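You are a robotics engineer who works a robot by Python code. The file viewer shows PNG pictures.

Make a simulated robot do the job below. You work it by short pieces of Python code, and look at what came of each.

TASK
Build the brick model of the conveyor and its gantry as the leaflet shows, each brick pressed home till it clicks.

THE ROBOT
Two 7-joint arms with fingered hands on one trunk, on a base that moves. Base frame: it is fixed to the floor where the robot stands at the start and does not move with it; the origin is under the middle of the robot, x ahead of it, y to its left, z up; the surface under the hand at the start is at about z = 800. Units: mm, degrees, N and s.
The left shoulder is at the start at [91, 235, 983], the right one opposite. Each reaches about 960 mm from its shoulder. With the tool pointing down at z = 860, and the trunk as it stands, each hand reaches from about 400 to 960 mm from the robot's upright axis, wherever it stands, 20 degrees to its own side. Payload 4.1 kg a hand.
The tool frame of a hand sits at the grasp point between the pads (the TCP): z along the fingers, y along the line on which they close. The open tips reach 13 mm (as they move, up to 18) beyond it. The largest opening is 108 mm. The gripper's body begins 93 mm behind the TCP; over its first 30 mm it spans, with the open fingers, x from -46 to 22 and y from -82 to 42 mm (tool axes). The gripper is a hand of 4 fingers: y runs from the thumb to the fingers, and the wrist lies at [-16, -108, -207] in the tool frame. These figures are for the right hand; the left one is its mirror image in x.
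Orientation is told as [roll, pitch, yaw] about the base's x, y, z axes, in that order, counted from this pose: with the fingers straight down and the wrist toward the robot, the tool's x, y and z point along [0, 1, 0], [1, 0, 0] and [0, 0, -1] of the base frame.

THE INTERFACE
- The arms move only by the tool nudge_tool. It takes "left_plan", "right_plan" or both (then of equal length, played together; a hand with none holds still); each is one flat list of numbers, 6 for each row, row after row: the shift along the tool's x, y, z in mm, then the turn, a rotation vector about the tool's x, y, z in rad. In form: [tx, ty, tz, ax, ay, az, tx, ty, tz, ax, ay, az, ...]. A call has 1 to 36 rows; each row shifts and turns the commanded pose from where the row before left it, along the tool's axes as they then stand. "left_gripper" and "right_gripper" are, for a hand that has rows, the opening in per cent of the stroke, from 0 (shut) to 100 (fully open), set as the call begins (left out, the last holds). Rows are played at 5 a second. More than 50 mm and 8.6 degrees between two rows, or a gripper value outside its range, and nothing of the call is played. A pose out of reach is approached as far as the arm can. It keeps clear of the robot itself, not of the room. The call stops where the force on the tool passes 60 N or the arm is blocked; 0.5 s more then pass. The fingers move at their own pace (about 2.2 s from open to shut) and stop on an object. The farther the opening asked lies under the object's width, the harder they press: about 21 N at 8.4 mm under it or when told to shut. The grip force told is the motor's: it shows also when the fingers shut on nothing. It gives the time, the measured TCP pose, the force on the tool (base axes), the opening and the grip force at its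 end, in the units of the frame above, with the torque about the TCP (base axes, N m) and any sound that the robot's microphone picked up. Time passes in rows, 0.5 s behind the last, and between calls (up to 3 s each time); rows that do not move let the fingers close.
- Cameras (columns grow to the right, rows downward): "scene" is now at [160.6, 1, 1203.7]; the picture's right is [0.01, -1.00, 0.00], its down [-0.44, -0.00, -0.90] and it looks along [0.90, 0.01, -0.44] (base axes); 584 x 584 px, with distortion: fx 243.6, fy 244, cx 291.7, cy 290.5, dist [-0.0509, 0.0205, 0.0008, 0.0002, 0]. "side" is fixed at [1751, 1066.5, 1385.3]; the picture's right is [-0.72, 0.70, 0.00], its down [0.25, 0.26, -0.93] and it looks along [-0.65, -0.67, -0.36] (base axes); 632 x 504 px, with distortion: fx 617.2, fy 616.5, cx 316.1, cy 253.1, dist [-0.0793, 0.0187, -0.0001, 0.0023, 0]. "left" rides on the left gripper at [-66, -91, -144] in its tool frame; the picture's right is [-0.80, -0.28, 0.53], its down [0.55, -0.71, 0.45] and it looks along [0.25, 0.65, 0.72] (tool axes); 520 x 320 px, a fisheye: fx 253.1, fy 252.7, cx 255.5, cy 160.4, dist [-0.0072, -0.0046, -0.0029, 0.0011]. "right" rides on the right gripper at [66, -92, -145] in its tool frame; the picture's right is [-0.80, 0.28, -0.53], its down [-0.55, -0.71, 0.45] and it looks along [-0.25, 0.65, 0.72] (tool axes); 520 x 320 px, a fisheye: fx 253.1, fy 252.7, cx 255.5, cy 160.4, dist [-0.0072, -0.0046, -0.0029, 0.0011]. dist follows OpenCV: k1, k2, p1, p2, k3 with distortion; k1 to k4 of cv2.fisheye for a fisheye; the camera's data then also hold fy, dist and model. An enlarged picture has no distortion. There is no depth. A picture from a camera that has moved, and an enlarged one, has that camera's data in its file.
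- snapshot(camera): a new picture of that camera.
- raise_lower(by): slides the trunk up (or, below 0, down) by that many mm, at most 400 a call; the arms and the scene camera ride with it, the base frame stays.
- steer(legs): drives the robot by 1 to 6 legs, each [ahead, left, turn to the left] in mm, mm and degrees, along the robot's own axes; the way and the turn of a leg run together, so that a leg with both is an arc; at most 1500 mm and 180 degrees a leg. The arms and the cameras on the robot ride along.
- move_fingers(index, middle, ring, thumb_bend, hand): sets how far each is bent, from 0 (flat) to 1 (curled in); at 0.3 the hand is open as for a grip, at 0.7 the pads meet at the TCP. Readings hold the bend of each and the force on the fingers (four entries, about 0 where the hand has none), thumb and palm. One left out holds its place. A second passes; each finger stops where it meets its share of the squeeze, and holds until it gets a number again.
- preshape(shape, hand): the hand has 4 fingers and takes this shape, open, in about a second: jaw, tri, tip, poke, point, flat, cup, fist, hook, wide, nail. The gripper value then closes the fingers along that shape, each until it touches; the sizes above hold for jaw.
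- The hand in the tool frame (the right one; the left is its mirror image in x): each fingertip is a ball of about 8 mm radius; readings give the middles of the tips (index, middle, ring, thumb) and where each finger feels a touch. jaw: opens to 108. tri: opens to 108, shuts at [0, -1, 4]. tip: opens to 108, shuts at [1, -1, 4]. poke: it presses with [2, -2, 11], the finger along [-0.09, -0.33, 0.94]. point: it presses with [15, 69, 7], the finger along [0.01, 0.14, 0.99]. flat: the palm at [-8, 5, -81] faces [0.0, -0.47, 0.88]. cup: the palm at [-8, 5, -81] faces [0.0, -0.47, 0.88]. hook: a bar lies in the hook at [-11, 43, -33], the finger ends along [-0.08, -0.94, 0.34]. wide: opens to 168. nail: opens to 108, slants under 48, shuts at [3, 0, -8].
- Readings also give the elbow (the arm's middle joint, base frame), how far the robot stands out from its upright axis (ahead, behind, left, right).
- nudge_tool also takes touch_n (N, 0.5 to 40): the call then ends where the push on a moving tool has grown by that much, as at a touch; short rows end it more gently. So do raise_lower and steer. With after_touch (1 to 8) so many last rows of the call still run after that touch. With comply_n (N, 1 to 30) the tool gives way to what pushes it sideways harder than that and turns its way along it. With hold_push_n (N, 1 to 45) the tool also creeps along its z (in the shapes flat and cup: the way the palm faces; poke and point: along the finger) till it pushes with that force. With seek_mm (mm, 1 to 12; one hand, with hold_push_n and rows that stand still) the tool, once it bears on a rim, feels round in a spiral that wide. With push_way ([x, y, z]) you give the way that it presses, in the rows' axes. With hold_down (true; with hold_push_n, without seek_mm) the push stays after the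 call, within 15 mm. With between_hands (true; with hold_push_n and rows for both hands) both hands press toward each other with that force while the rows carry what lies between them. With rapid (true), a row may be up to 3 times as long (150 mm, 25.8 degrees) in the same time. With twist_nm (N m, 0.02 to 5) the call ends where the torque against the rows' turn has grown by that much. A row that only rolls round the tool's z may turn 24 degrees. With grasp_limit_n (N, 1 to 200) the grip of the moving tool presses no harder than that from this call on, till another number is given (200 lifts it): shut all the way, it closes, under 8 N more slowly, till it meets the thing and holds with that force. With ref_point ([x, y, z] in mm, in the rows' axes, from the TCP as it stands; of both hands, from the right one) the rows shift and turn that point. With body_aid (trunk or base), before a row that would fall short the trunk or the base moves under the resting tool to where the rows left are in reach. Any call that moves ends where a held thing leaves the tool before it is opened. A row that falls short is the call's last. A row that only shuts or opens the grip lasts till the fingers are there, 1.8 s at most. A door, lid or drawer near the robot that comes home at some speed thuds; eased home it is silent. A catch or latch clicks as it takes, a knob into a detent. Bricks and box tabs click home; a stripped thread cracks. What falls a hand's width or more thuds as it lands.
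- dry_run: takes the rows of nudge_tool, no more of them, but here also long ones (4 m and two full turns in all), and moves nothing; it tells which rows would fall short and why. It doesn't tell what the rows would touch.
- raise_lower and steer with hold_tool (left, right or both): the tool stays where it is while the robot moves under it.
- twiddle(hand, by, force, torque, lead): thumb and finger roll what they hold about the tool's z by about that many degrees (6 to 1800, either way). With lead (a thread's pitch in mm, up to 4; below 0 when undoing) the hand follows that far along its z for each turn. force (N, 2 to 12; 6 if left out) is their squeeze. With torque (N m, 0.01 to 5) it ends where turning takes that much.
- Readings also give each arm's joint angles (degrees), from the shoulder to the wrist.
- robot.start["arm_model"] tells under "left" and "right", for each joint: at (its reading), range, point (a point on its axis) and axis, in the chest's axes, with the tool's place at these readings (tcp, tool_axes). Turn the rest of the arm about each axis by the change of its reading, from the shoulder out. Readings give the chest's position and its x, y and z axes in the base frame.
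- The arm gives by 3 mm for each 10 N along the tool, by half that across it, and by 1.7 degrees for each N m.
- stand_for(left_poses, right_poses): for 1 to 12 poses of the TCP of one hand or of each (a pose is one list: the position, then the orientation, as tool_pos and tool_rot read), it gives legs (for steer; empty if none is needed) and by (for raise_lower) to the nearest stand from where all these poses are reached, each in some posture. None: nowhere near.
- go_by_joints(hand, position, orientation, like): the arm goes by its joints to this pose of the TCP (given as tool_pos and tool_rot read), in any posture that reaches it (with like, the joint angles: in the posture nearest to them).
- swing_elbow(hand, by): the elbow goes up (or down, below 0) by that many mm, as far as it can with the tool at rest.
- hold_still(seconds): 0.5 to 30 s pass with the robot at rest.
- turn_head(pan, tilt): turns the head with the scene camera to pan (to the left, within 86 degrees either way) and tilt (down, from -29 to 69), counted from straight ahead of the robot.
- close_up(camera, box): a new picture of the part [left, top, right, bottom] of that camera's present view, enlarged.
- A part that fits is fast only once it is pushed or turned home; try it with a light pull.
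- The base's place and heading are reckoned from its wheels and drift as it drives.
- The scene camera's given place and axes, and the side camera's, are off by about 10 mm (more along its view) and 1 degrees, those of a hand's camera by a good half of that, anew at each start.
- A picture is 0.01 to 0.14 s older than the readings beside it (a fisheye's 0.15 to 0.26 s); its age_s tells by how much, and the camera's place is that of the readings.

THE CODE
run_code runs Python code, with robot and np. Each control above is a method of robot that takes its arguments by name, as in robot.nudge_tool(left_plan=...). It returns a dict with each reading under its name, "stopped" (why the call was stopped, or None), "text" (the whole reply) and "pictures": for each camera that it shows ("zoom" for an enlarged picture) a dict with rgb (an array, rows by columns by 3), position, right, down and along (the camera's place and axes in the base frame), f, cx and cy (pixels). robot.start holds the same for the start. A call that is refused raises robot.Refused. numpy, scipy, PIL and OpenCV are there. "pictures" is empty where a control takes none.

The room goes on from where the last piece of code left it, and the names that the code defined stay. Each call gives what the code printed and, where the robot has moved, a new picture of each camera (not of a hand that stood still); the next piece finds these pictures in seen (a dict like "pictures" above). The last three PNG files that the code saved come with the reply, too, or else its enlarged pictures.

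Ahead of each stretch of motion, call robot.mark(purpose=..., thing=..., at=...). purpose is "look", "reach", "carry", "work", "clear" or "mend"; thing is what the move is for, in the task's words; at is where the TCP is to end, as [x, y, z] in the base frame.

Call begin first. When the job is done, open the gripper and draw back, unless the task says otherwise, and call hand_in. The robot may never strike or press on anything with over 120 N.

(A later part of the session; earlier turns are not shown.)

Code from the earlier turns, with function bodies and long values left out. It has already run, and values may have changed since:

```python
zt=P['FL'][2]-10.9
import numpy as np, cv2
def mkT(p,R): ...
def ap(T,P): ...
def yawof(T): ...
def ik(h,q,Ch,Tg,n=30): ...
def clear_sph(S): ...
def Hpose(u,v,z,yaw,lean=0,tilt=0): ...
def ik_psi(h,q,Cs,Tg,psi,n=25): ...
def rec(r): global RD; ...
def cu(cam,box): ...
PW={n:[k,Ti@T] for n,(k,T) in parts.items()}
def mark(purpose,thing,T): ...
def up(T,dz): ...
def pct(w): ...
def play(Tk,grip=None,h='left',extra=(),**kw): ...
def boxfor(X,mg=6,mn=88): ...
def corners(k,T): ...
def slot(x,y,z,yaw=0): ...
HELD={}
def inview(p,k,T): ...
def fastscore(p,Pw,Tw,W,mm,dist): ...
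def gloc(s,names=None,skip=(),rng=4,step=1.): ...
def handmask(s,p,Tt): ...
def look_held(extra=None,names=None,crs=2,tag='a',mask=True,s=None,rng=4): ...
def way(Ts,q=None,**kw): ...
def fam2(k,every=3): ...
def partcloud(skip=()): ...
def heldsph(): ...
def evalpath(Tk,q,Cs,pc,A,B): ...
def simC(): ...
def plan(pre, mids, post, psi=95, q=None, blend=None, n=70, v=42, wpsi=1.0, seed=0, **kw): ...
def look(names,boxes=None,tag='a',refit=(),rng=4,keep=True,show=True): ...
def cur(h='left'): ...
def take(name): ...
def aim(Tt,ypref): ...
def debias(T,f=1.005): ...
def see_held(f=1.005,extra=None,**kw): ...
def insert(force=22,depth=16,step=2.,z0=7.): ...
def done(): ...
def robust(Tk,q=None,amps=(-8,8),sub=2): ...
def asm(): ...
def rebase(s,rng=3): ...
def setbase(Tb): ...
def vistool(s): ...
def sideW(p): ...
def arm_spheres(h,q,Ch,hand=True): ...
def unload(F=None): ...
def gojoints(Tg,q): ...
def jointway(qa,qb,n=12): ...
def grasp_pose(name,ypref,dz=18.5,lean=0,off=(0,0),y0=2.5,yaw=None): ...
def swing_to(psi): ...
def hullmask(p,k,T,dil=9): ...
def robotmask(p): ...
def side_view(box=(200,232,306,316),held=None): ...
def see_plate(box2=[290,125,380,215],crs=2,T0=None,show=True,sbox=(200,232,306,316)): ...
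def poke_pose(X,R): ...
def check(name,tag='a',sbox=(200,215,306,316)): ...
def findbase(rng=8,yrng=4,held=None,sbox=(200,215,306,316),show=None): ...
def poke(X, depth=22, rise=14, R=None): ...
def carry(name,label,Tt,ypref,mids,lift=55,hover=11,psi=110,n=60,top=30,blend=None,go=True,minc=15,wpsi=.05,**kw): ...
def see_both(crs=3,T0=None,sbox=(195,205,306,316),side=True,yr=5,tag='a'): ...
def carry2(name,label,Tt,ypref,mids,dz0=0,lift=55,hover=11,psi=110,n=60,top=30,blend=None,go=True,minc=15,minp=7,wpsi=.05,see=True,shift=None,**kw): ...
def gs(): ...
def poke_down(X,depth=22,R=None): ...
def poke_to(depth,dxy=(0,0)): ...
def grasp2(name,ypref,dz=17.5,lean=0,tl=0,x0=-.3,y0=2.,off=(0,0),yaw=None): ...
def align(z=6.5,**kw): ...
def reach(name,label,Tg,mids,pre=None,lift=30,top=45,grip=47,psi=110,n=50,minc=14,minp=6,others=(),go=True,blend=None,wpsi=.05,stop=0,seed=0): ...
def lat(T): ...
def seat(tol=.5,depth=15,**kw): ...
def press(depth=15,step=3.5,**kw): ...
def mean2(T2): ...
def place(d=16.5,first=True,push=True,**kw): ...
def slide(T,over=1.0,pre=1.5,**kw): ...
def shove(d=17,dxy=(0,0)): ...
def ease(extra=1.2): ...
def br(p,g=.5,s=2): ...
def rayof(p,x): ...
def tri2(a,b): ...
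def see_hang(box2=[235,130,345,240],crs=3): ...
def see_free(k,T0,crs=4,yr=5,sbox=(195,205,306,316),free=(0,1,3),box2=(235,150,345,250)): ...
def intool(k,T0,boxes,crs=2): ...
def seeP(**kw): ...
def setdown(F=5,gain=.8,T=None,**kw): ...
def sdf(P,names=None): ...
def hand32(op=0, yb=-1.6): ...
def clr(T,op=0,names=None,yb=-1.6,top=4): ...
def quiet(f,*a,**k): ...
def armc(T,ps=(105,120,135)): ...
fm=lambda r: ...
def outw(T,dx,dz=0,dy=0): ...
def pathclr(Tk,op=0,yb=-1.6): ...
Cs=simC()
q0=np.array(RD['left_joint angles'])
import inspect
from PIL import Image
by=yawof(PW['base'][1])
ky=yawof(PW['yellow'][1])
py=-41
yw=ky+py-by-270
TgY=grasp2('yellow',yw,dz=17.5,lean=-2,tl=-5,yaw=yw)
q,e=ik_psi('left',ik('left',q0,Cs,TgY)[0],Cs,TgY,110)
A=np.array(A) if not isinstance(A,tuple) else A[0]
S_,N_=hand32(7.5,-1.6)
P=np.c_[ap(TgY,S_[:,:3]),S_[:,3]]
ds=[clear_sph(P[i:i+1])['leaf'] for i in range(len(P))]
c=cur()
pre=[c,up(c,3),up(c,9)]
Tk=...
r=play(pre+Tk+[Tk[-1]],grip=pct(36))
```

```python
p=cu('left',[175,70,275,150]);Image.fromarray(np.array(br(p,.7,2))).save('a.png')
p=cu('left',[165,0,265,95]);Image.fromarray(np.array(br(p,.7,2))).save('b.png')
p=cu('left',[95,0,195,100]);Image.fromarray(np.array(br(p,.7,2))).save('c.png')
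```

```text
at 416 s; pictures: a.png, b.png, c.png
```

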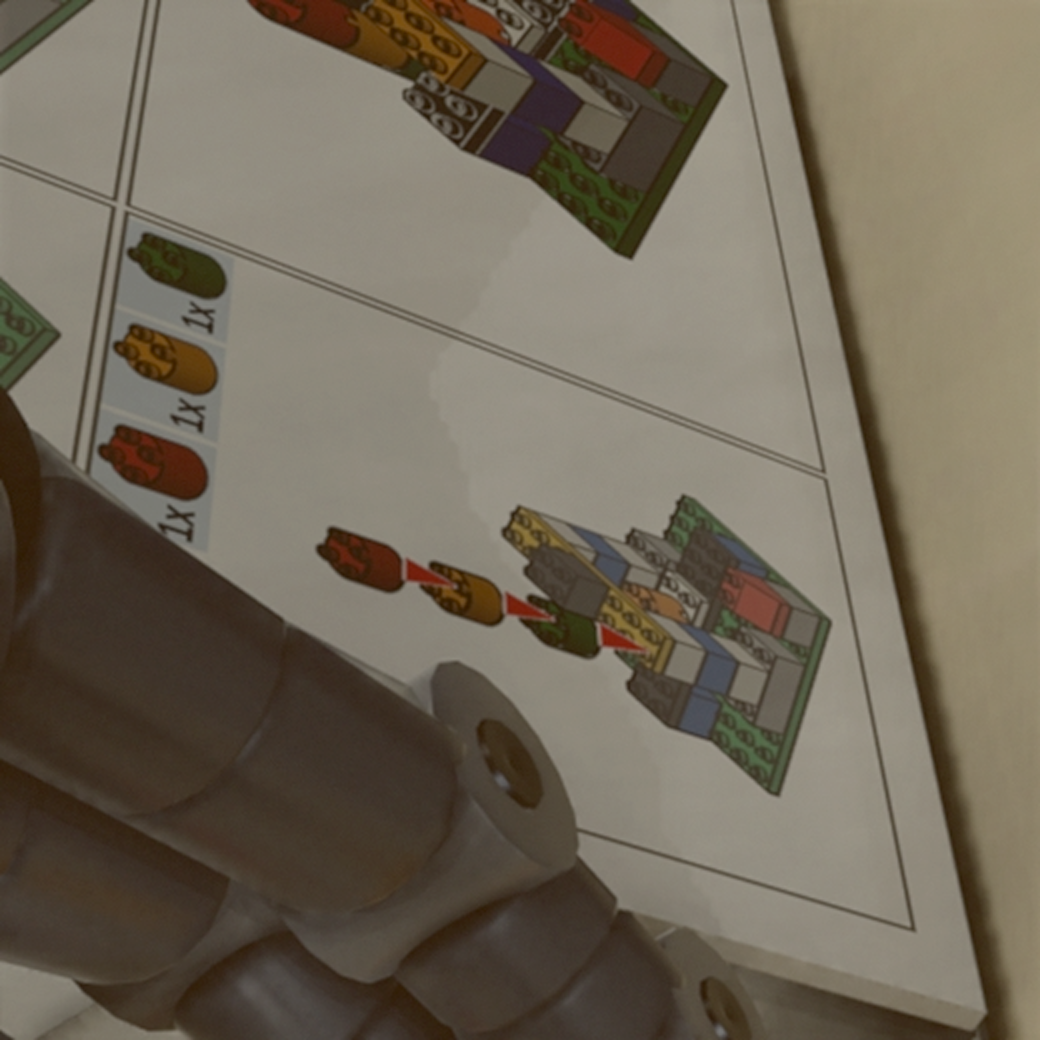

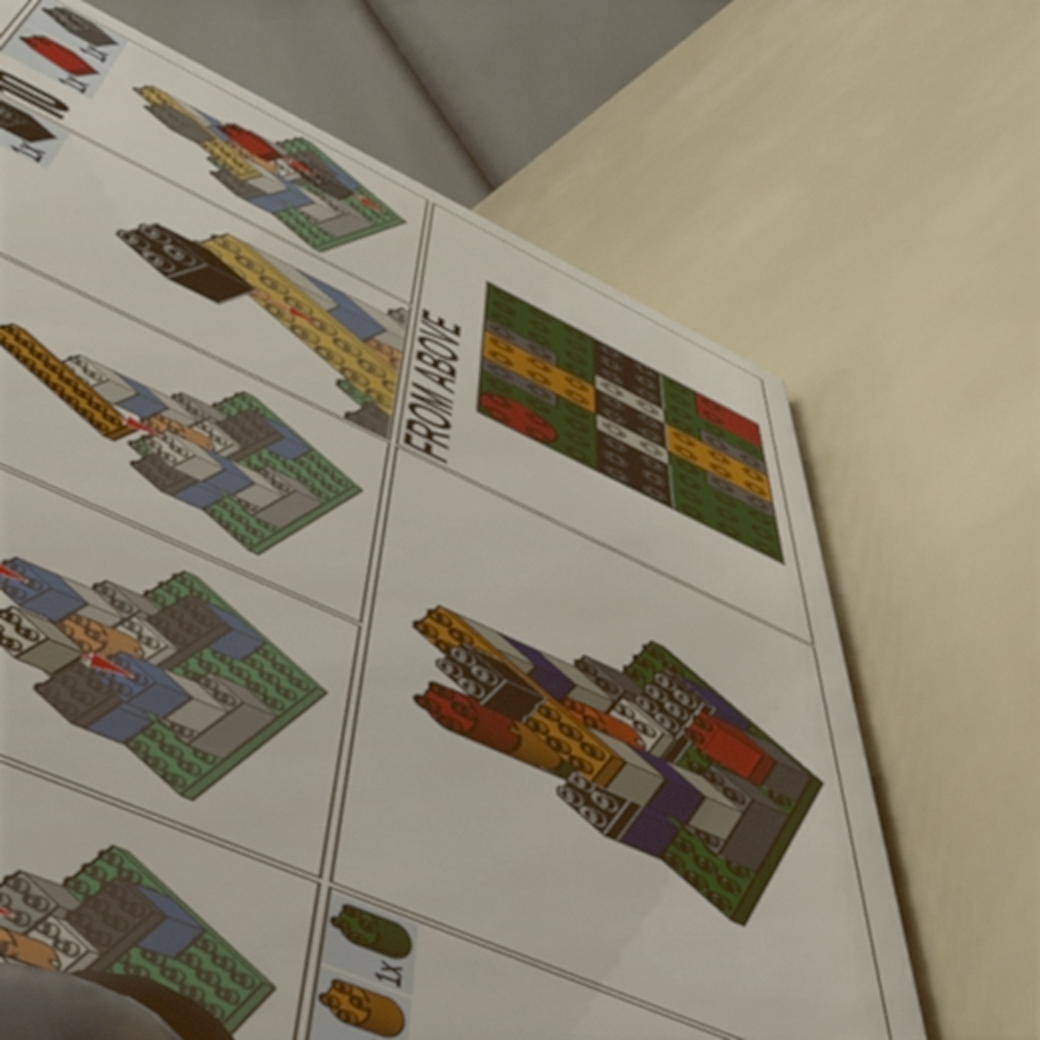

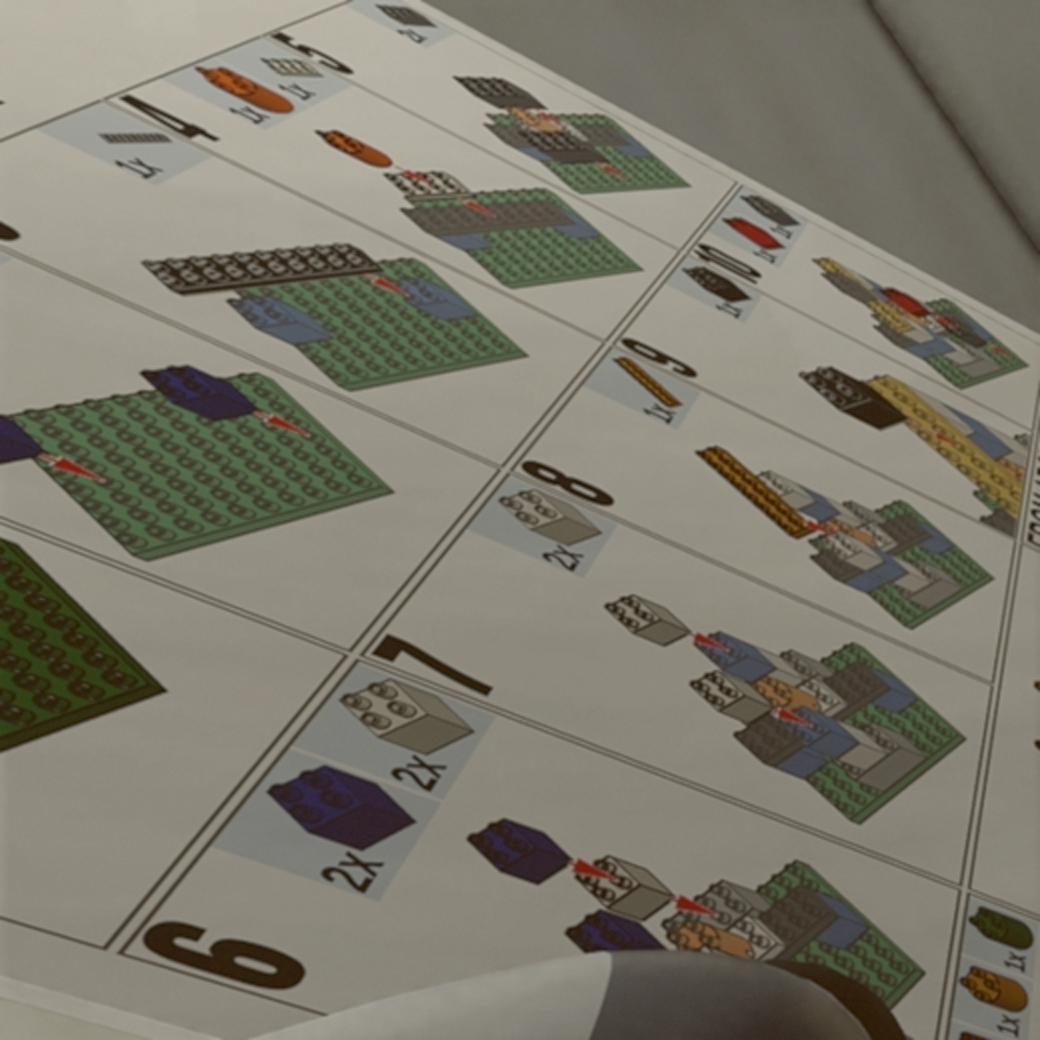

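```python
TgY=grasp2('yellow',yw,dz=17.8,lean=-2,tl=-5,yaw=yw,y0=1.3)
mark('reach','yellow round brick',TgY)
r=play([up(TgY,19),up(TgY,11),up(TgY,3.5),TgY,TgY],grip=pct(44));print(r['left_fingertips'],r.get('left_touch'))
look(None,boxes=[boxfor(corners(*PW['yellow']))],refit=['yellow'],show=False);print(' part in tool',(np.linalg.inv(cur())@PW['yellow'][1])[:3,3],'wanted',(np.linalg.inv(TgY)@PW['yellow'][1])[:3,3])
Tk=carry2('yellow','yellow round brick',slot(-64,48,25.6),-41,[[560,925,895,-66,-2,-5],[790,790,915,-48,-2,-5]],lift=55,top=45,hover=10,go=False,wpsi=.03)
print([np.round(T[:3,3]).tolist() for T in Tk]);print(pathclr(Tk,0))
```

```text
grasp yellow yaw -74.0 width 45 [413.37 876.12 818.99] z axis [-0.01 -0.09 -1.  ]
t 417.5 stop None | tcp [411.89 871.97 820.3 ] rot [ -2.3  -5.1 -74.1] F [-0.6, 0.0, 0.6] w 39.9 gf 0.2 | q [-39.6  73.  -39.2 110.5 -37.7  15.6  48.2] psi 138 chest z 1369.0
[[-8.4, 28.6, 5.5], [8.8, 28.9, 4.7], [27.5, -7.7, -60.9], [1.4, -28.7, 3.2]] None
  refit yellow [-0.   -0.01] -0.17 [(0.8, 0.91)]
 loc (np.float64(0.48), [('yellow', 0.78, 0.89)]) vis-est [ 0.2  -2.14  1.44] vis-read [1.69 2.01 0.13]
 part in tool [ 1.29 -4.77 18.96] wanted [ 0.78 -2.5  17.74]
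 in tool [ 1.29 -4.77 18.96]
 place at [857.02 617.34 846.04] yaw -40.8
plan n 19 x [ 0.1 -0.3  0.4  0.2  0.2 -0.4 -0.2  0.3 -0.4 -0.  -0.3 -1. ] clear {'leaf': 15, 'nb': 105, 'wall': 39, 'parts': 20} err 0.0 psi 105 J6max 16 dq 13 q [  54.   52. -101.   93.   -3.  -22.   93.]
 robust (leaf,nb,wall,psi,J6) [(14, 103, 39, 99, -25), (14, 96, 39, 109, -21)]
NOT RUN
[[414.0, 874.0, 831.0], [414.0, 874.0, 856.0], [439.0, 882.0, 880.0], [479.0, 893.0, 887.0], [519.0, 903.0, 893.0], [560.0, 903.0, 898.0], [601.0, 894.0, 902.0], [639.0, 876.0, 904.0], [676.0, 856.0, 905.0], [712.0, 836.0, 906.0], [748.0, 813.0, 907.0], [778.0, 784.0, 906.0], [802.0, 750.0, 904.0], [819.0, 712.0, 900.0], [835.0, 673.0, 896.0], [848.0, 639.0, 893.0], [857.0, 618.0, 881.0], [857.0, 617.0, 864.0], [857.0, 617.0, 856.0]]
[(42, 40), (44, 40), (50, 42), (47, 38), (50, 41), (49, 40), (52, 43), (56, 46), (60, 50), (70, 56), (83, 67), (96, 80), (109, 96), (122, 112), (136, 130), (152, 148), (168, 167), (184, 186), (194, 198), (181, 186), (167, 172), (151, 156), (137, 141), (122, 126), (107, 110), (92, 94), (77, 78), (66, 63), (58, 49), (55, 40), (38, 38), (27, 35), (16, 32), (14, 23), (12, 15), (12, 11), (11, 8)]
at 418 s; pictures: scene, left, side, 779_zoom.png
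```

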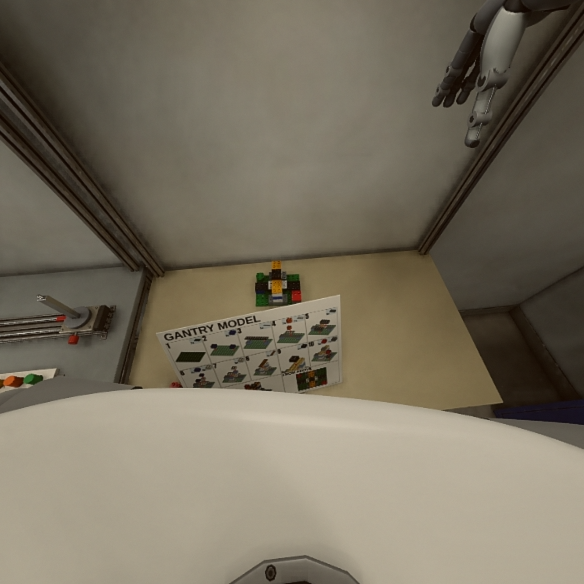

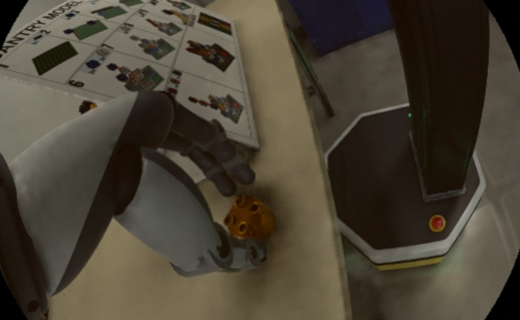

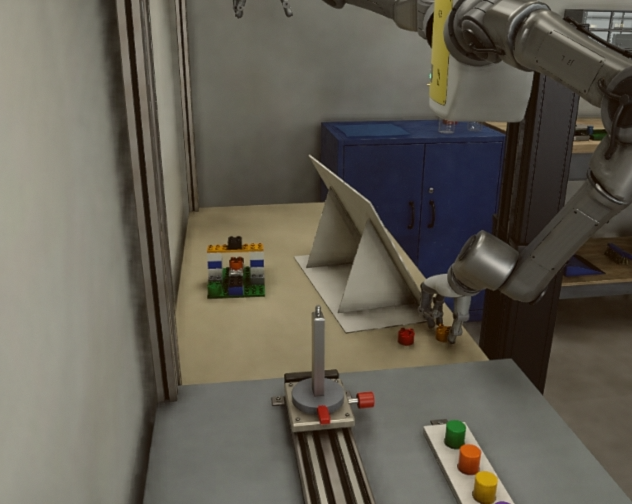

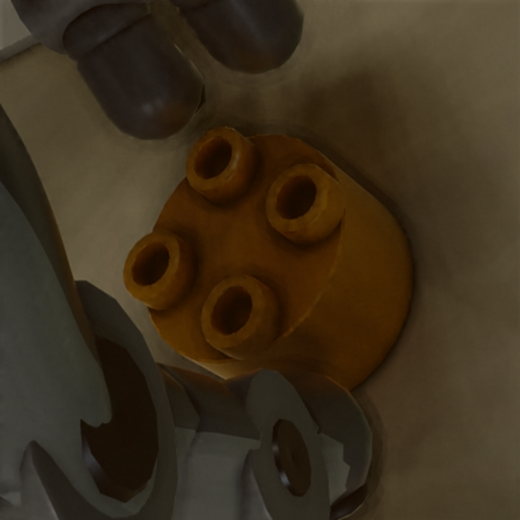

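```python
Ty=HELD['T0'].copy()
TgY2=up(TgY,-.6);mark('reach','yellow round brick',TgY2)
r=play([TgY2])
r=play([cur()],grip=0);print(r['left_fingertips'],r['left_finger forces'],r.get('left_touch'))
p=cu('left',[200,160,300,260]);Image.fromarray(np.array(br(p,.6,2))).save('a.png')
print((np.linalg.inv(cur())@Ty)[:3,3])
```

```text
t 418.1 stop None | tcp [409.93 874.39 819.  ] rot [ -2.3  -4.7 -73.6] F [-1.1, -0.5, 0.1] w 39.9 gf 0.0 | q [-39.8  72.9 -39.1 110.3 -37.7  15.1  48.2] psi 139 chest z 1369.0
t 419.2 stop None | tcp [409.93 874.39 819.  ] rot [ -2.2  -4.7 -73.6] F [-0.1, -0.1, 0.2] w 24.0 gf 21.6 | q [-39.8  72.9 -39.1 110.3 -37.7  15.1  48.2] psi 139 chest z 1369.0
[[-10.0, 18.3, 4.6], [9.1, 19.3, 4.2], [27.3, -6.1, -60.8], [0.9, -21.6, 2.4]] [5.7, 4.6, 0.0, 0.0, 10.0, 0.0] [[-7.3, 13.7, 4.2], [7.1, 13.9, 3.9], None, [0.6, -15.9, 2.8]]
[ 0.76 -2.45 17.14]
at 419 s; pictures: scene, left, side, a.png
```

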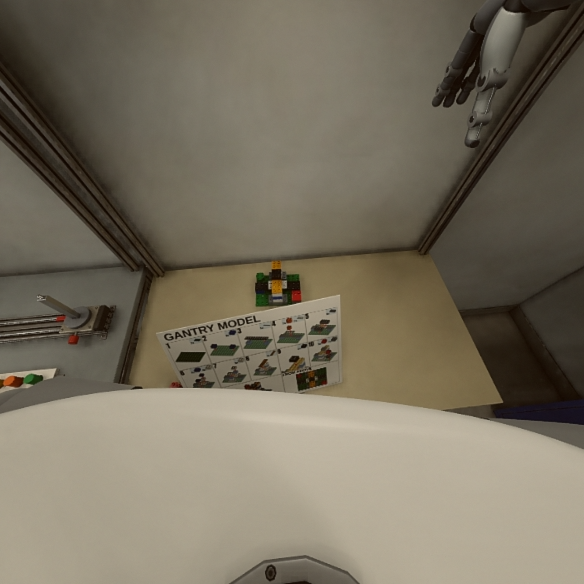

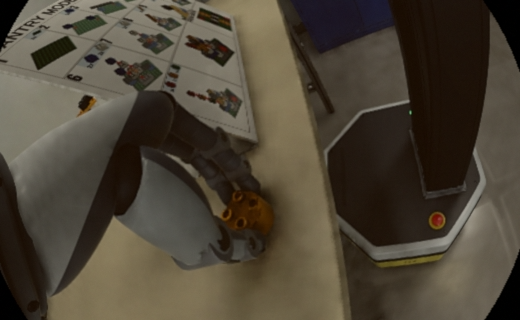

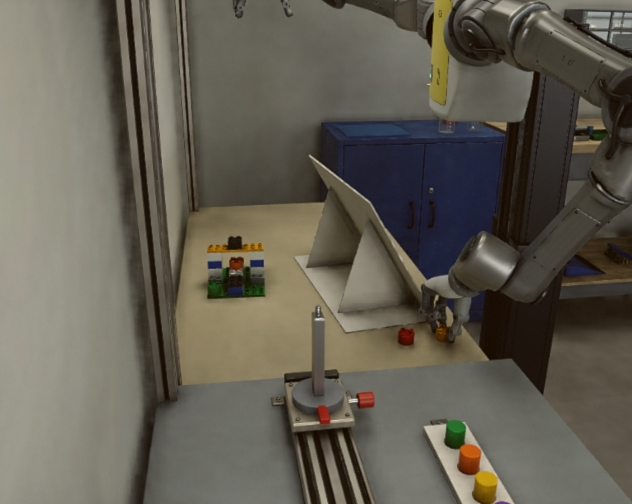

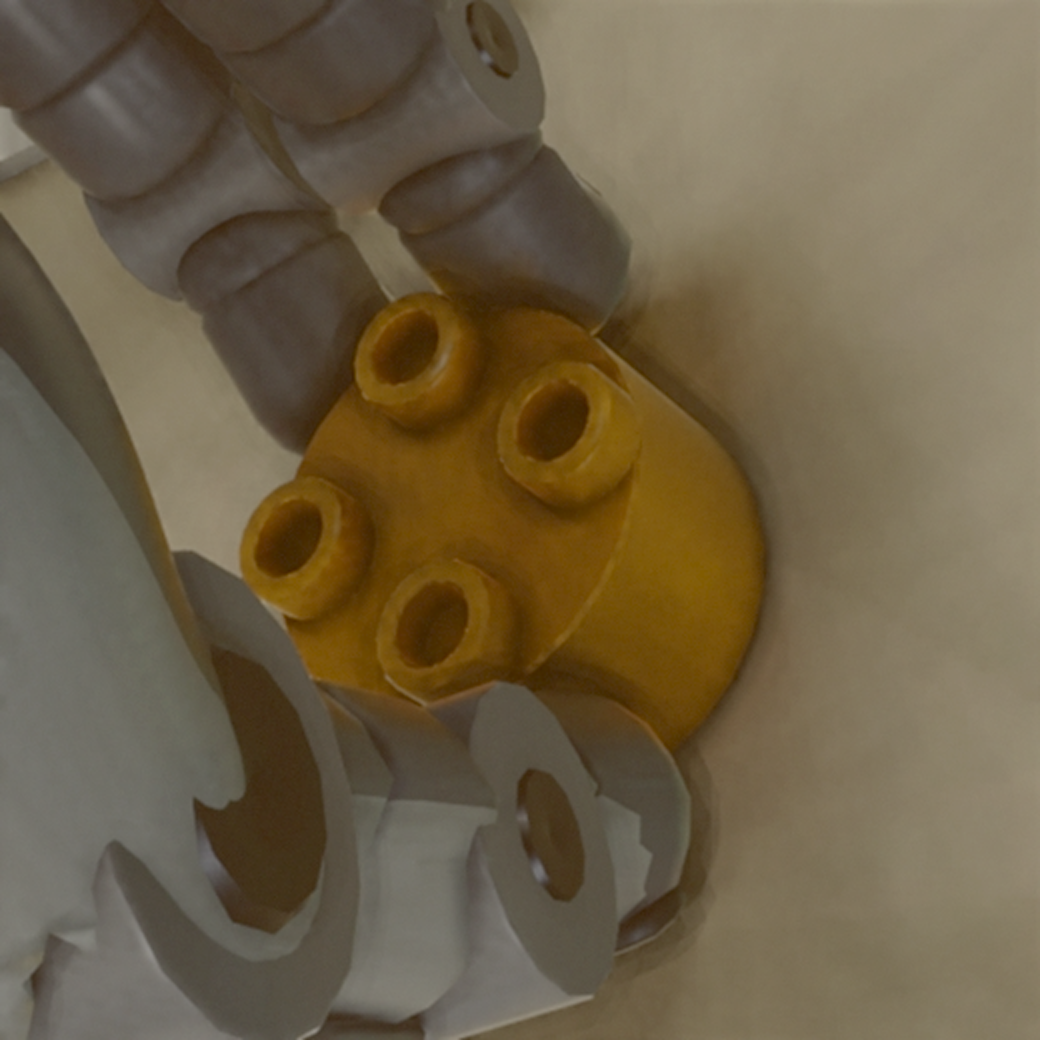

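```python
HELD['T0']=Ty.copy();HELD['T0'][:2,3]+=cur()[:2,1]*1.6
T2=carry2('yellow','yellow round brick',slot(-64,48,25.6),-41,[[555,940,895,-66,-2,-5],[790,800,915,-48,-2,-5]],lift=55,top=45,hover=10.5,wpsi=.03,minc=14)
if isinstance(T2,np.ndarray): print(lat(T2),lat(HELD['both']));print(HELD['H'][:3,3],clr(cur(),0,asm()))
```

```text
in tool [ 0.76 -0.86 17.28]
 place at [854.46 620.06 843.99] yaw -40.5
plan n 20 x [ 0.1  0.5  0.4 -0.  -0.1 -0.  -0.2  0.4 -0.4  0.3 -0.4 -0.6] clear {'leaf': 16, 'nb': 86, 'wall': 42, 'parts': 20} err 0.0 psi 111 J6max 16 dq 12 q [  59.   52. -109.   91.  -12.  -21.  107.]
 robust (leaf,nb,wall,psi,J6) [(16, 86, 42, 105, -23), (16, 86, 42, 115, -20)]
t 424.1 stop None | tcp [852.88 618.41 850.9 ] rot [ -1.9  -4.8 -40.5] F [0.7, 0.8, -0.5] w 21.5 gf 21.1 | q [  57.8   51.6 -107.5   91.4  -12.   -21.5  105.3] psi 110 chest z 1371.8
[12.4, 10.1, 0.0, 0.0, 20.4, 0.1] [[-7.0, 14.2, 4.6], [9.0, 14.3, 4.2], None, [1.5, -16.2, 2.3]]
 loc 0.49 [0.85, 0.86, 0.9, 0.92, 0.7, 0.85, 0.71, 0.82, 0.59, 0.7, 0.85, 0.88, 0.9, 0.89, 0.93, 0.86, 0.8, 0.83, 0.81, 0.54, 0.66, 0.92] vis-est [ 0.59 -0.4  -5.17] vis-read [ 2.18  1.25 -1.58]
 hand 0.52 [(0.55, 0.89)] ('offset', array([-0.37,  0.55,  6.86]), 'rot', array([-0.28,  0.83,  0.08]))
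 side (np.float64(0.45), [('base', 0.43, 0.79), ('blue2', 0.58, 0.81), ('blue4', 0.44, 0.75), ('blackP', 0.52, 0.72), ('whiteP', 0.55, 0.72), ('orange', 0.53, 0.5), ('greyL2', 0.29, 0.76), ('white2', 0.26, 0.85), ('blue1', 0.49, 0.94), ('blue3', 0.25, 0.92), ('white3', 0.67, 0.87), ('yellowP', 0.38, 0.73), ('black', 0.24, 0.64), ('green', 0.65, 0.64)])
 both [(0.56, 0.89), (0.79, 0.54)] ('offset', array([0.04, 0.51, 7.36]), 'rot', array([-0.27,  0.83,  0.07]))
 in tool [ 0.43 -0.72 15.76]
[ 0.34 -0.56  6.86] [-0.06 -0.51  7.36]
[ 0.43 -0.72 15.76] ([('thumb1', 'green', np.float64(7.8)), ('fin1', 'green', np.float64(10.6)), ('fin3', 'yellowP', np.float64(11.6)), ('fin2', 'yellowP', np.float64(11.6))], np.float64(35.9))
at 424 s; pictures: scene, left, side
```

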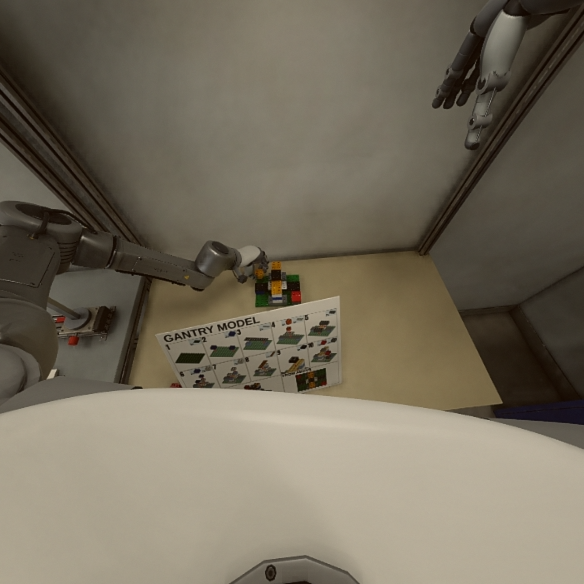

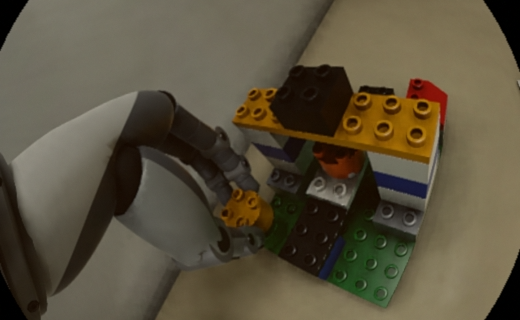

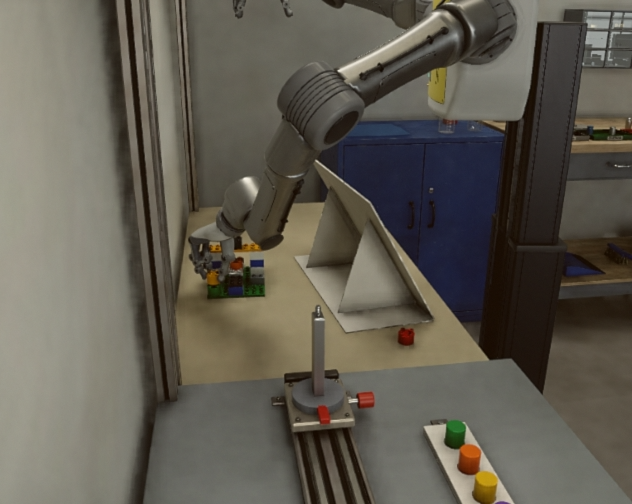

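```python
T2=mean2(T2)
T2=place(d=16,first=False,push=False);print(lat(T2),clr(cur(),0,asm()))
```

```text
t 426.6 stop stopped in row 10 (left hand): the force on the tool changed by as much as was asked; the commanded pose now lies on the row's line, as far along as the tool got | tcp [852.89 619.27 844.7 ] rot [ -2.6  -4.  -40.5] F [-0.6, 0.1, -0.6] w 21.5 gf 20.6 | q [  57.7   51.3 -107.7   90.6  -11.   -20.6  104.9] psi 111 chest z 1371.7
   > stopped in row 10 (left hand): the force on the tool changed by as much as was asked; the commanded pose now lies on the row's line, as far along as the tool got
 loc 0.5 [0.88, 0.9, 0.9, 0.94, 0.68, 0.88, 0.72, 0.8, 0.58, 0.69, 0.77, 0.84, 0.85, 0.91, 0.92, 0.9, 0.72, 0.83, 0.78, 0.65, 0.81, 0.94] vis-est [ 0.63 -1.56  1.26] vis-read [ 2.83  0.74 -0.24]
 hand 0.52 [(0.57, 0.91)] ('offset', array([-0.58,  0.02,  2.22]), 'rot', array([-0.14,  0.04,  0.11]))
 side (np.float64(0.44), [('base', 0.43, 0.76), ('blue2', 0.64, 0.76), ('blue4', 0.64, 0.63), ('blackP', 0.49, 0.68), ('whiteP', 0.48, 0.68), ('orange', 0.52, 0.46), ('greyL2', 0.39, 0.74), ('white2', 0.39, 0.82), ('blue3', 0.21, 0.92), ('white3', 0.5, 0.87), ('yellowP', 0.36, 0.7), ('black', 0.39, 0.77), ('green', 0.62, 0.81)])
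 both [(0.59, 0.91), (0.54, 0.59)] ('offset', array([-0.17, -0.01,  2.73]), 'rot', array([-0.13,  0.02,  0.1 ]))
 in tool [ 0.42 -0.94 15.52]
[ 0.57 -0.05  2.22] [0.17 0.   2.73]
[ 0.37 -0.03  2.48] ([('thumb1', 'green', np.float64(3.6)), ('fin1', 'green', np.float64(5.9)), ('fin3', 'yellowP', np.float64(12.1)), ('fin2', 'yellowP', np.float64(12.1))], np.float64(31.3))
at 427 s; pictures: scene, left, side
```

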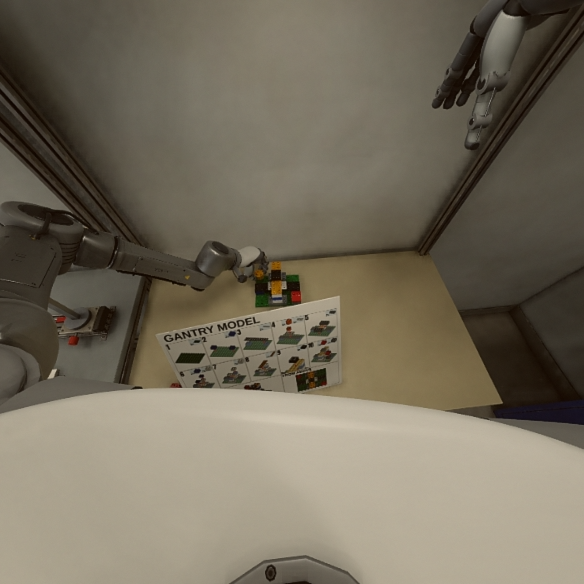

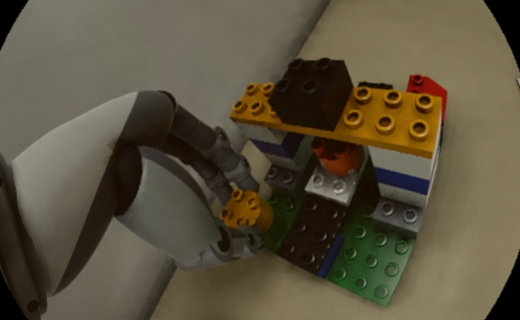

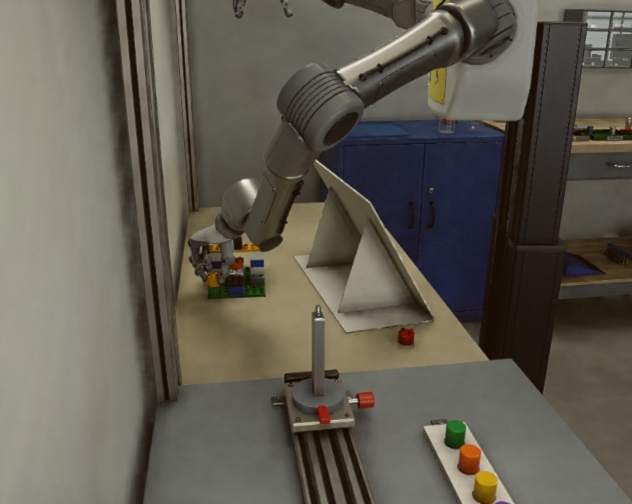

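```python
r=shove(16);print(r.get('heard'));T2=see_both(T0=HELD['goal']);print(lat(T2),lat(HELD['both']))
```

```text
t 428.1 stop None | tcp [853.12 618.94 840.1 ] rot [ -2.4  -4.4 -40.3] F [-0.8, 4.6, 24.6] w 22.6 gf 21.1 | q [  56.4   50.5 -106.5   88.8  -11.4  -19.9  104.5] psi 109 chest z 1371.4
   !! off by [-2.6  -1.07 11.64]
   > heard: click
[[-10.5, 16.9, 4.2], [9.3, 18.2, 2.8], [26.7, -5.1, -71.5], [1.4, -22.5, 2.6]] [11.3, 12.7, 0.0, 0.1, 26.1, 0.1]
click
 loc 0.5 [0.91, 0.93, 0.86, 0.95, 0.67, 0.85, 0.75, 0.82, 0.56, 0.69, 0.77, 0.87, 0.85, 0.91, 0.92, 0.93, 0.76, 0.83, 0.84, 0.57, 0.75, 0.97] vis-est [ 0.66 -1.49  0.83] vis-read [ 2.86  0.81 -0.67]
 hand 0.51 [(0.69, 0.91)] ('offset', array([-0.65,  0.13, -0.89]), 'rot', array([ 0.15, -0.01, -0.08]))
 side (np.float64(0.45), [('base', 0.42, 0.76), ('blue2', 0.62, 0.78), ('blue4', 0.65, 0.64), ('blackP', 0.5, 0.68), ('whiteP', 0.48, 0.71), ('orange', 0.58, 0.52), ('greyL2', 0.34, 0.73), ('white2', 0.41, 0.8), ('blue3', 0.2, 0.9), ('white3', 0.49, 0.88), ('yellowP', 0.3, 0.68), ('black', 0.2, 0.69), ('green', 0.51, 0.63)])
 both [(0.75, 0.9), (0.77, 0.45)] ('offset', array([-0.35,  0.11, -0.53]), 'rot', array([ 0.16, -0.05, -0.1 ]))
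 in tool [ 0.28 -1.13 13.59]
[ 0.64 -0.16 -0.89] [ 0.34 -0.13 -0.53]
at 428 s; pictures: scene, left, side
```

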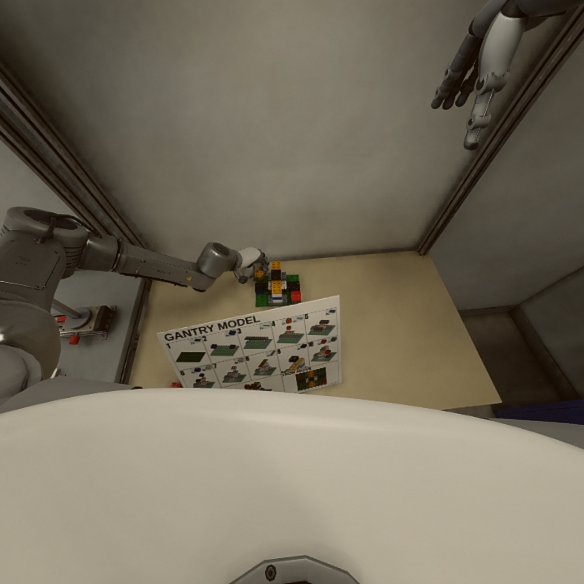

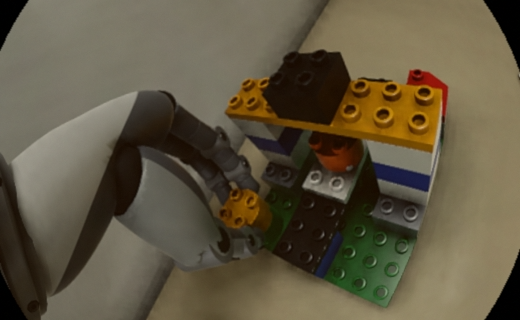

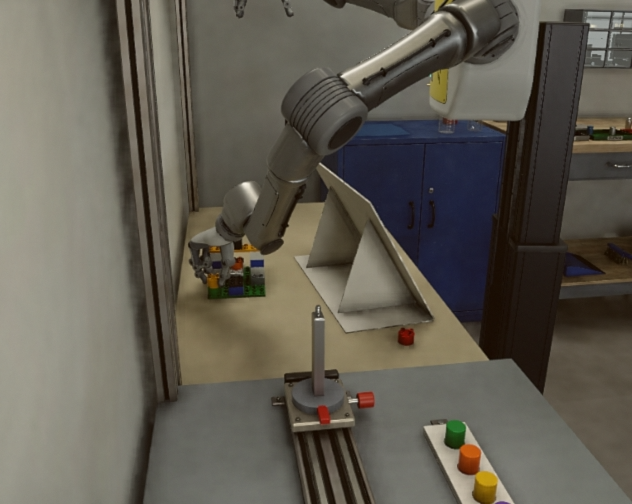

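```python
ease();done();print(RD['left_wrist_force'],asm()[-2:])
oth=[n for n in asm() if n not in('green','yellow')]
print(clr(cur(),0,oth),clr(cur(),5,oth))
S=slot(-64,48,44.8);by=yawof(PW['base'][1]);kr=yawof(PW['red'][1]);print(kr,by)
for py in (-20,-28,-36,-44):
  for lean,tl in ((0,0),(-5,0),(0,-4),(-4,-3)):
    c=ap(S,[0,0,0]);Tp=Hpose(c[0],c[1],S[2,3]+17.5-4,py,lean,tl)@mkT([-.3,0,-4],np.eye(3))
    yw=kr+py-by-270;c=PW['red'][1][:3,3];Tq=Hpose(c[0],c[1],zt+13.5,yw,lean,tl)@mkT([-.3,2,-4],np.eye(3))
    cl_=clr(up(Tp,-3),3,oth,top=1)[0][0]
    print(py,lean,tl,cl_[0],cl_[1],cl_[2],armc(Tp,(112,)),'pick',round(yw),armc(Tq,(125,)),armc(up(Tq,50),(125,)))
```

```text
t 429.0 stop None | tcp [852.94 618.33 843.1 ] rot [ -2.5  -3.9 -40.4] F [1.4, -1.0, 1.9] w 21.8 gf 20.7 | q [  56.9   51.  -106.9   90.1  -10.9  -20.5  104.2] psi 110 chest z 1370.3
   !! off by [-2.78 -1.68  3.84]
[1.4, -1.0, 1.9] ['green', 'yellow']
([('thumb1', 'blackP', np.float64(7.8)), ('fin1', 'greyL1', np.float64(11.0)), ('fin2', 'white1', np.float64(12.7)), ('fin3', 'white1', np.float64(12.7))], np.float64(27.9)) ([('thumb1', 'blackP', np.float64(4.1)), ('fin1', 'greyL1', np.float64(9.1)), ('fin2', 'white1', np.float64(11.6)), ('fin3', 'white1', np.float64(11.6))], np.float64(27.5))
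156.2611242337879 -92.80992780090232
-20 0 0 thumb1 blackP 15.7 [(109, 41, 161, 0.0)] pick -41 [(33, 403, 120, 0.0)] [(22, 403, 129, 0.0)]
-20 -5 0 thumb1 blackP 15.7 [(117, 39, 162, 0.0)] pick -41 [(41, 399, 115, 0.0)] [(29, 399, 127, 0.0)]
-20 0 -4 thumb1 blackP 14.1 [(105, 45, 163, 0.0)] pick -41 [(35, 406, 112, 0.0)] [(25, 406, 127, 0.0)]
-20 -4 -3 thumb1 blackP 14.5 [(113, 43, 163, 0.0)] pick -41 [(41, 402, 113, 0.0)] [(30, 402, 126, 0.0)]
-28 0 0 thumb1 blackP 16.5 [(119, 40, 161, 0.0)] pick -49 [(30, 403, 106, 0.0)] [(21, 403, 125, 0.0)]
-28 -5 0 thumb1 blackP 16.5 [(127, 37, 163, 0.0)] pick -49 [(38, 399, 112, 0.0)] [(26, 399, 123, 0.0)]
-28 0 -4 thumb1 blackP 15.0 [(116, 44, 164, 0.0)] pick -49 [(33, 407, 112, 0.0)] [(21, 407, 123, 0.0)]
-28 -4 -3 thumb1 blackP 15.4 [(123, 40, 165, 0.0)] pick -49 [(39, 402, 110, 0.0)] [(25, 402, 122, 0.0)]
-36 0 0 fin2 yellowP 12.0 [(129, 39, 161, 0.0)] pick -57 [(28, 405, 112, 0.0)] [(16, 405, 122, 0.0)]
-36 -5 0 fin2 yellowP 15.3 [(136, 35, 164, 0.0)] pick -57 [(36, 400, 109, 0.0)] [(21, 400, 121, 0.0)]
-36 0 -4 fin2 yellowP 13.1 [(126, 43, 165, 0.0)] pick -57 [(32, 408, 108, 0.0)] [(18, 408, 119, 0.0)]
-36 -4 -3 fin2 yellowP 15.3 [(134, 39, 164, 0.0)] pick -57 [(37, 403, 107, 0.0)] [(21, 403, 119, 0.0)]
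-44 0 0 fin2 yellowP 7.9 [(136, 39, 163, 0.0)] pick -65 [(27, 396, 109, 0.0)] [(12, 396, 120, 0.0)]
-44 -5 0 fin2 yellowP 11.0 [(143, 34, 160, 0.0)] pick -65 [(33, 402, 90, 0.0)] [(17, 402, 119, 0.0)]
-44 0 -4 fin2 yellowP 9.9 [(135, 42, 163, 0.0)] pick -65 [(32, 403, 105, 0.0)] [(15, 402, 117, 0.0)]
-44 -4 -3 fin2 yellowP 11.8 [(142, 38, 159, 0.0)] pick -65 [(35, 372, 104, 0.0)] [(18, 383, 117, 0.0)]
at 429 s; pictures: scene, side
```

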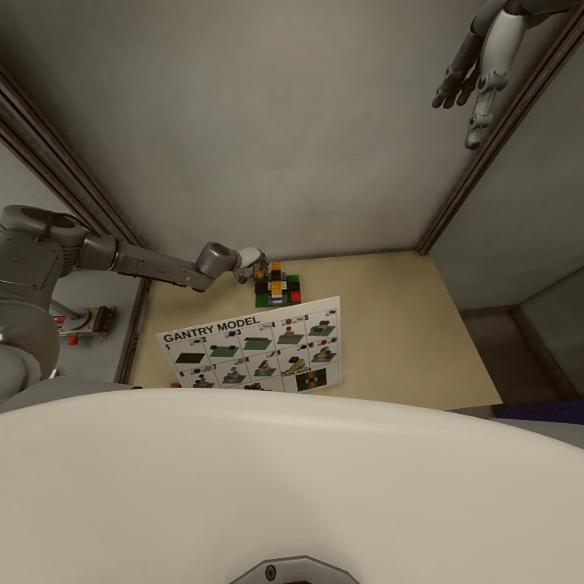

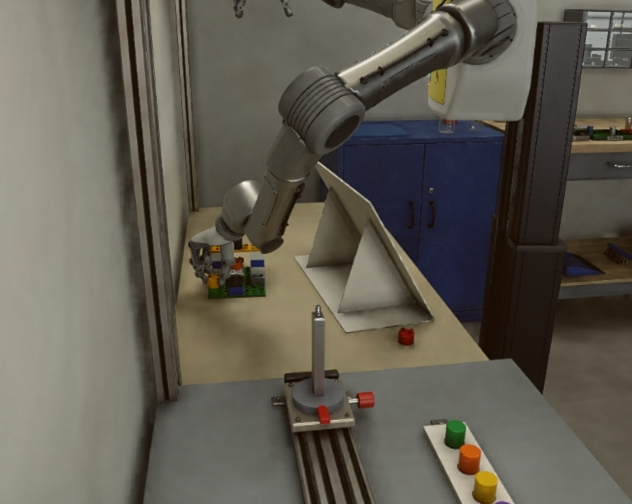

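```python
py=-28;yw=kr+py-by-270
TgR=grasp2('red',yw,dz=17.5,lean=-5,tl=0,yaw=yw,y0=1.3)
c=cur();pre=[c,up(c,3),up(c,9)]
Tk,q1,cl=plan([pre[-1],up(c,44)],[[790,790,905,-43,-3,-2],[610,945,880,-48,-5,0]],[up(TgR,48),up(TgR,22)],psi=112,n=60,wpsi=.03,wj=0,blend=[20,80,80,20]);m=robust(pre+Tk)
print([np.round(T[:3,3]).tolist() for T in Tk]);print(pathclr(pre+Tk,4.5))
```

```text
grasp red yaw -48.9 width 43 [490.32 878.   818.6 ] z axis [-0.07 -0.06 -1.  ]
plan n 17 x [-0.1 -0.1 -0.7 -0.2  0.  -0.3  0.  -0.7 -0.6 -0.2 -0.5  0.2] clear {'leaf': 31, 'nb': 94, 'wall': 40, 'parts': 17} err 0.0 psi 131 J6max 6 dq 14 q [-35.  77. -39. 116. -39.  -1.  78.]
 robust (leaf,nb,wall,psi,J6) [(31, 94, 40, 131, -2), (31, 94, 40, 131, -1)]
[[855.0, 621.0, 861.0], [852.0, 627.0, 882.0], [839.0, 661.0, 887.0], [823.0, 699.0, 890.0], [807.0, 736.0, 892.0], [786.0, 772.0, 892.0], [761.0, 804.0, 891.0], [731.0, 832.0, 888.0], [699.0, 857.0, 883.0], [667.0, 883.0, 879.0], [632.0, 903.0, 875.0], [593.0, 912.0, 871.0], [553.0, 904.0, 869.0], [520.0, 890.0, 868.0], [496.0, 881.0, 863.0], [490.0, 878.0, 848.0], [490.0, 878.0, 841.0]]
[(2, 1000), (2, 1000), (2, 1000), (2, 1000), (2, 1000), (3, 1000), (5, 1000), (13, 1000), (22, 1000), (25, 1000), (28, 1000), (36, 1000), (50, 1000), (68, 1000), (86, 1000), (101, 1000), (116, 1000), (130, 1000), (146, 1000), (160, 1000), (176, 1000), (188, 1000), (178, 1000), (163, 1000), (148, 1000), (134, 1000), (120, 1000), (104, 1000), (90, 1000), (73, 1000), (58, 1000), (47, 1000), (39, 1000), (33, 1000), (30, 1000), (22, 1000), (16, 1000), (13, 1000), (10, 1000)]
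at 429 s; pictures: none, as the robot has not moved
```

```python
mark('reach','red round brick',TgR)
r=play(pre+Tk+[Tk[-1]],grip=pct(41));print(r['left_fingertips'],r.get('left_touch'))
if r['stopped'] is None:
    look(None,boxes=[boxfor(corners(*PW['red']))],refit=['red'],show=False);print(' part in tool',(np.linalg.inv(cur())@PW['red'][1])[:3,3],'wanted',(np.linalg.inv(TgR)@PW['red'][1])[:3,3])
    print(findbase(sbox=(195,205,306,316)))
```

```text
t 434.7 stop None | tcp [487.48 876.71 839.2 ] rot [ -4.9  -0.3 -49. ] F [-0.2, -0.6, 0.0] w 41.2 gf 0.2 | q [-34.5  75.6 -39.9 115.3 -33.4  -1.3  70.5] psi 130 chest z 1372.3
[[-8.5, 27.8, 5.5], [9.7, 29.9, 3.8], [27.3, -8.6, -60.6], [1.9, -28.6, 3.3]] None
  refit red [ 0. -0.] 0.11 [(0.59, 0.92)]
 loc (np.float64(0.52), [('red', 0.62, 0.92)]) vis-est [-0.21  2.3  -3.32] vis-read [ 2.64  3.6  -1.92]
 part in tool [ 1.65  0.37 36.19] wanted [ 1.48 -1.3  17.45]
 base shift [-1.21  0.5   0.27] score 0.46
0.4635439814134597
at 435 s; pictures: scene, left, side, 803_zoom.png, 804_zoom.png
```

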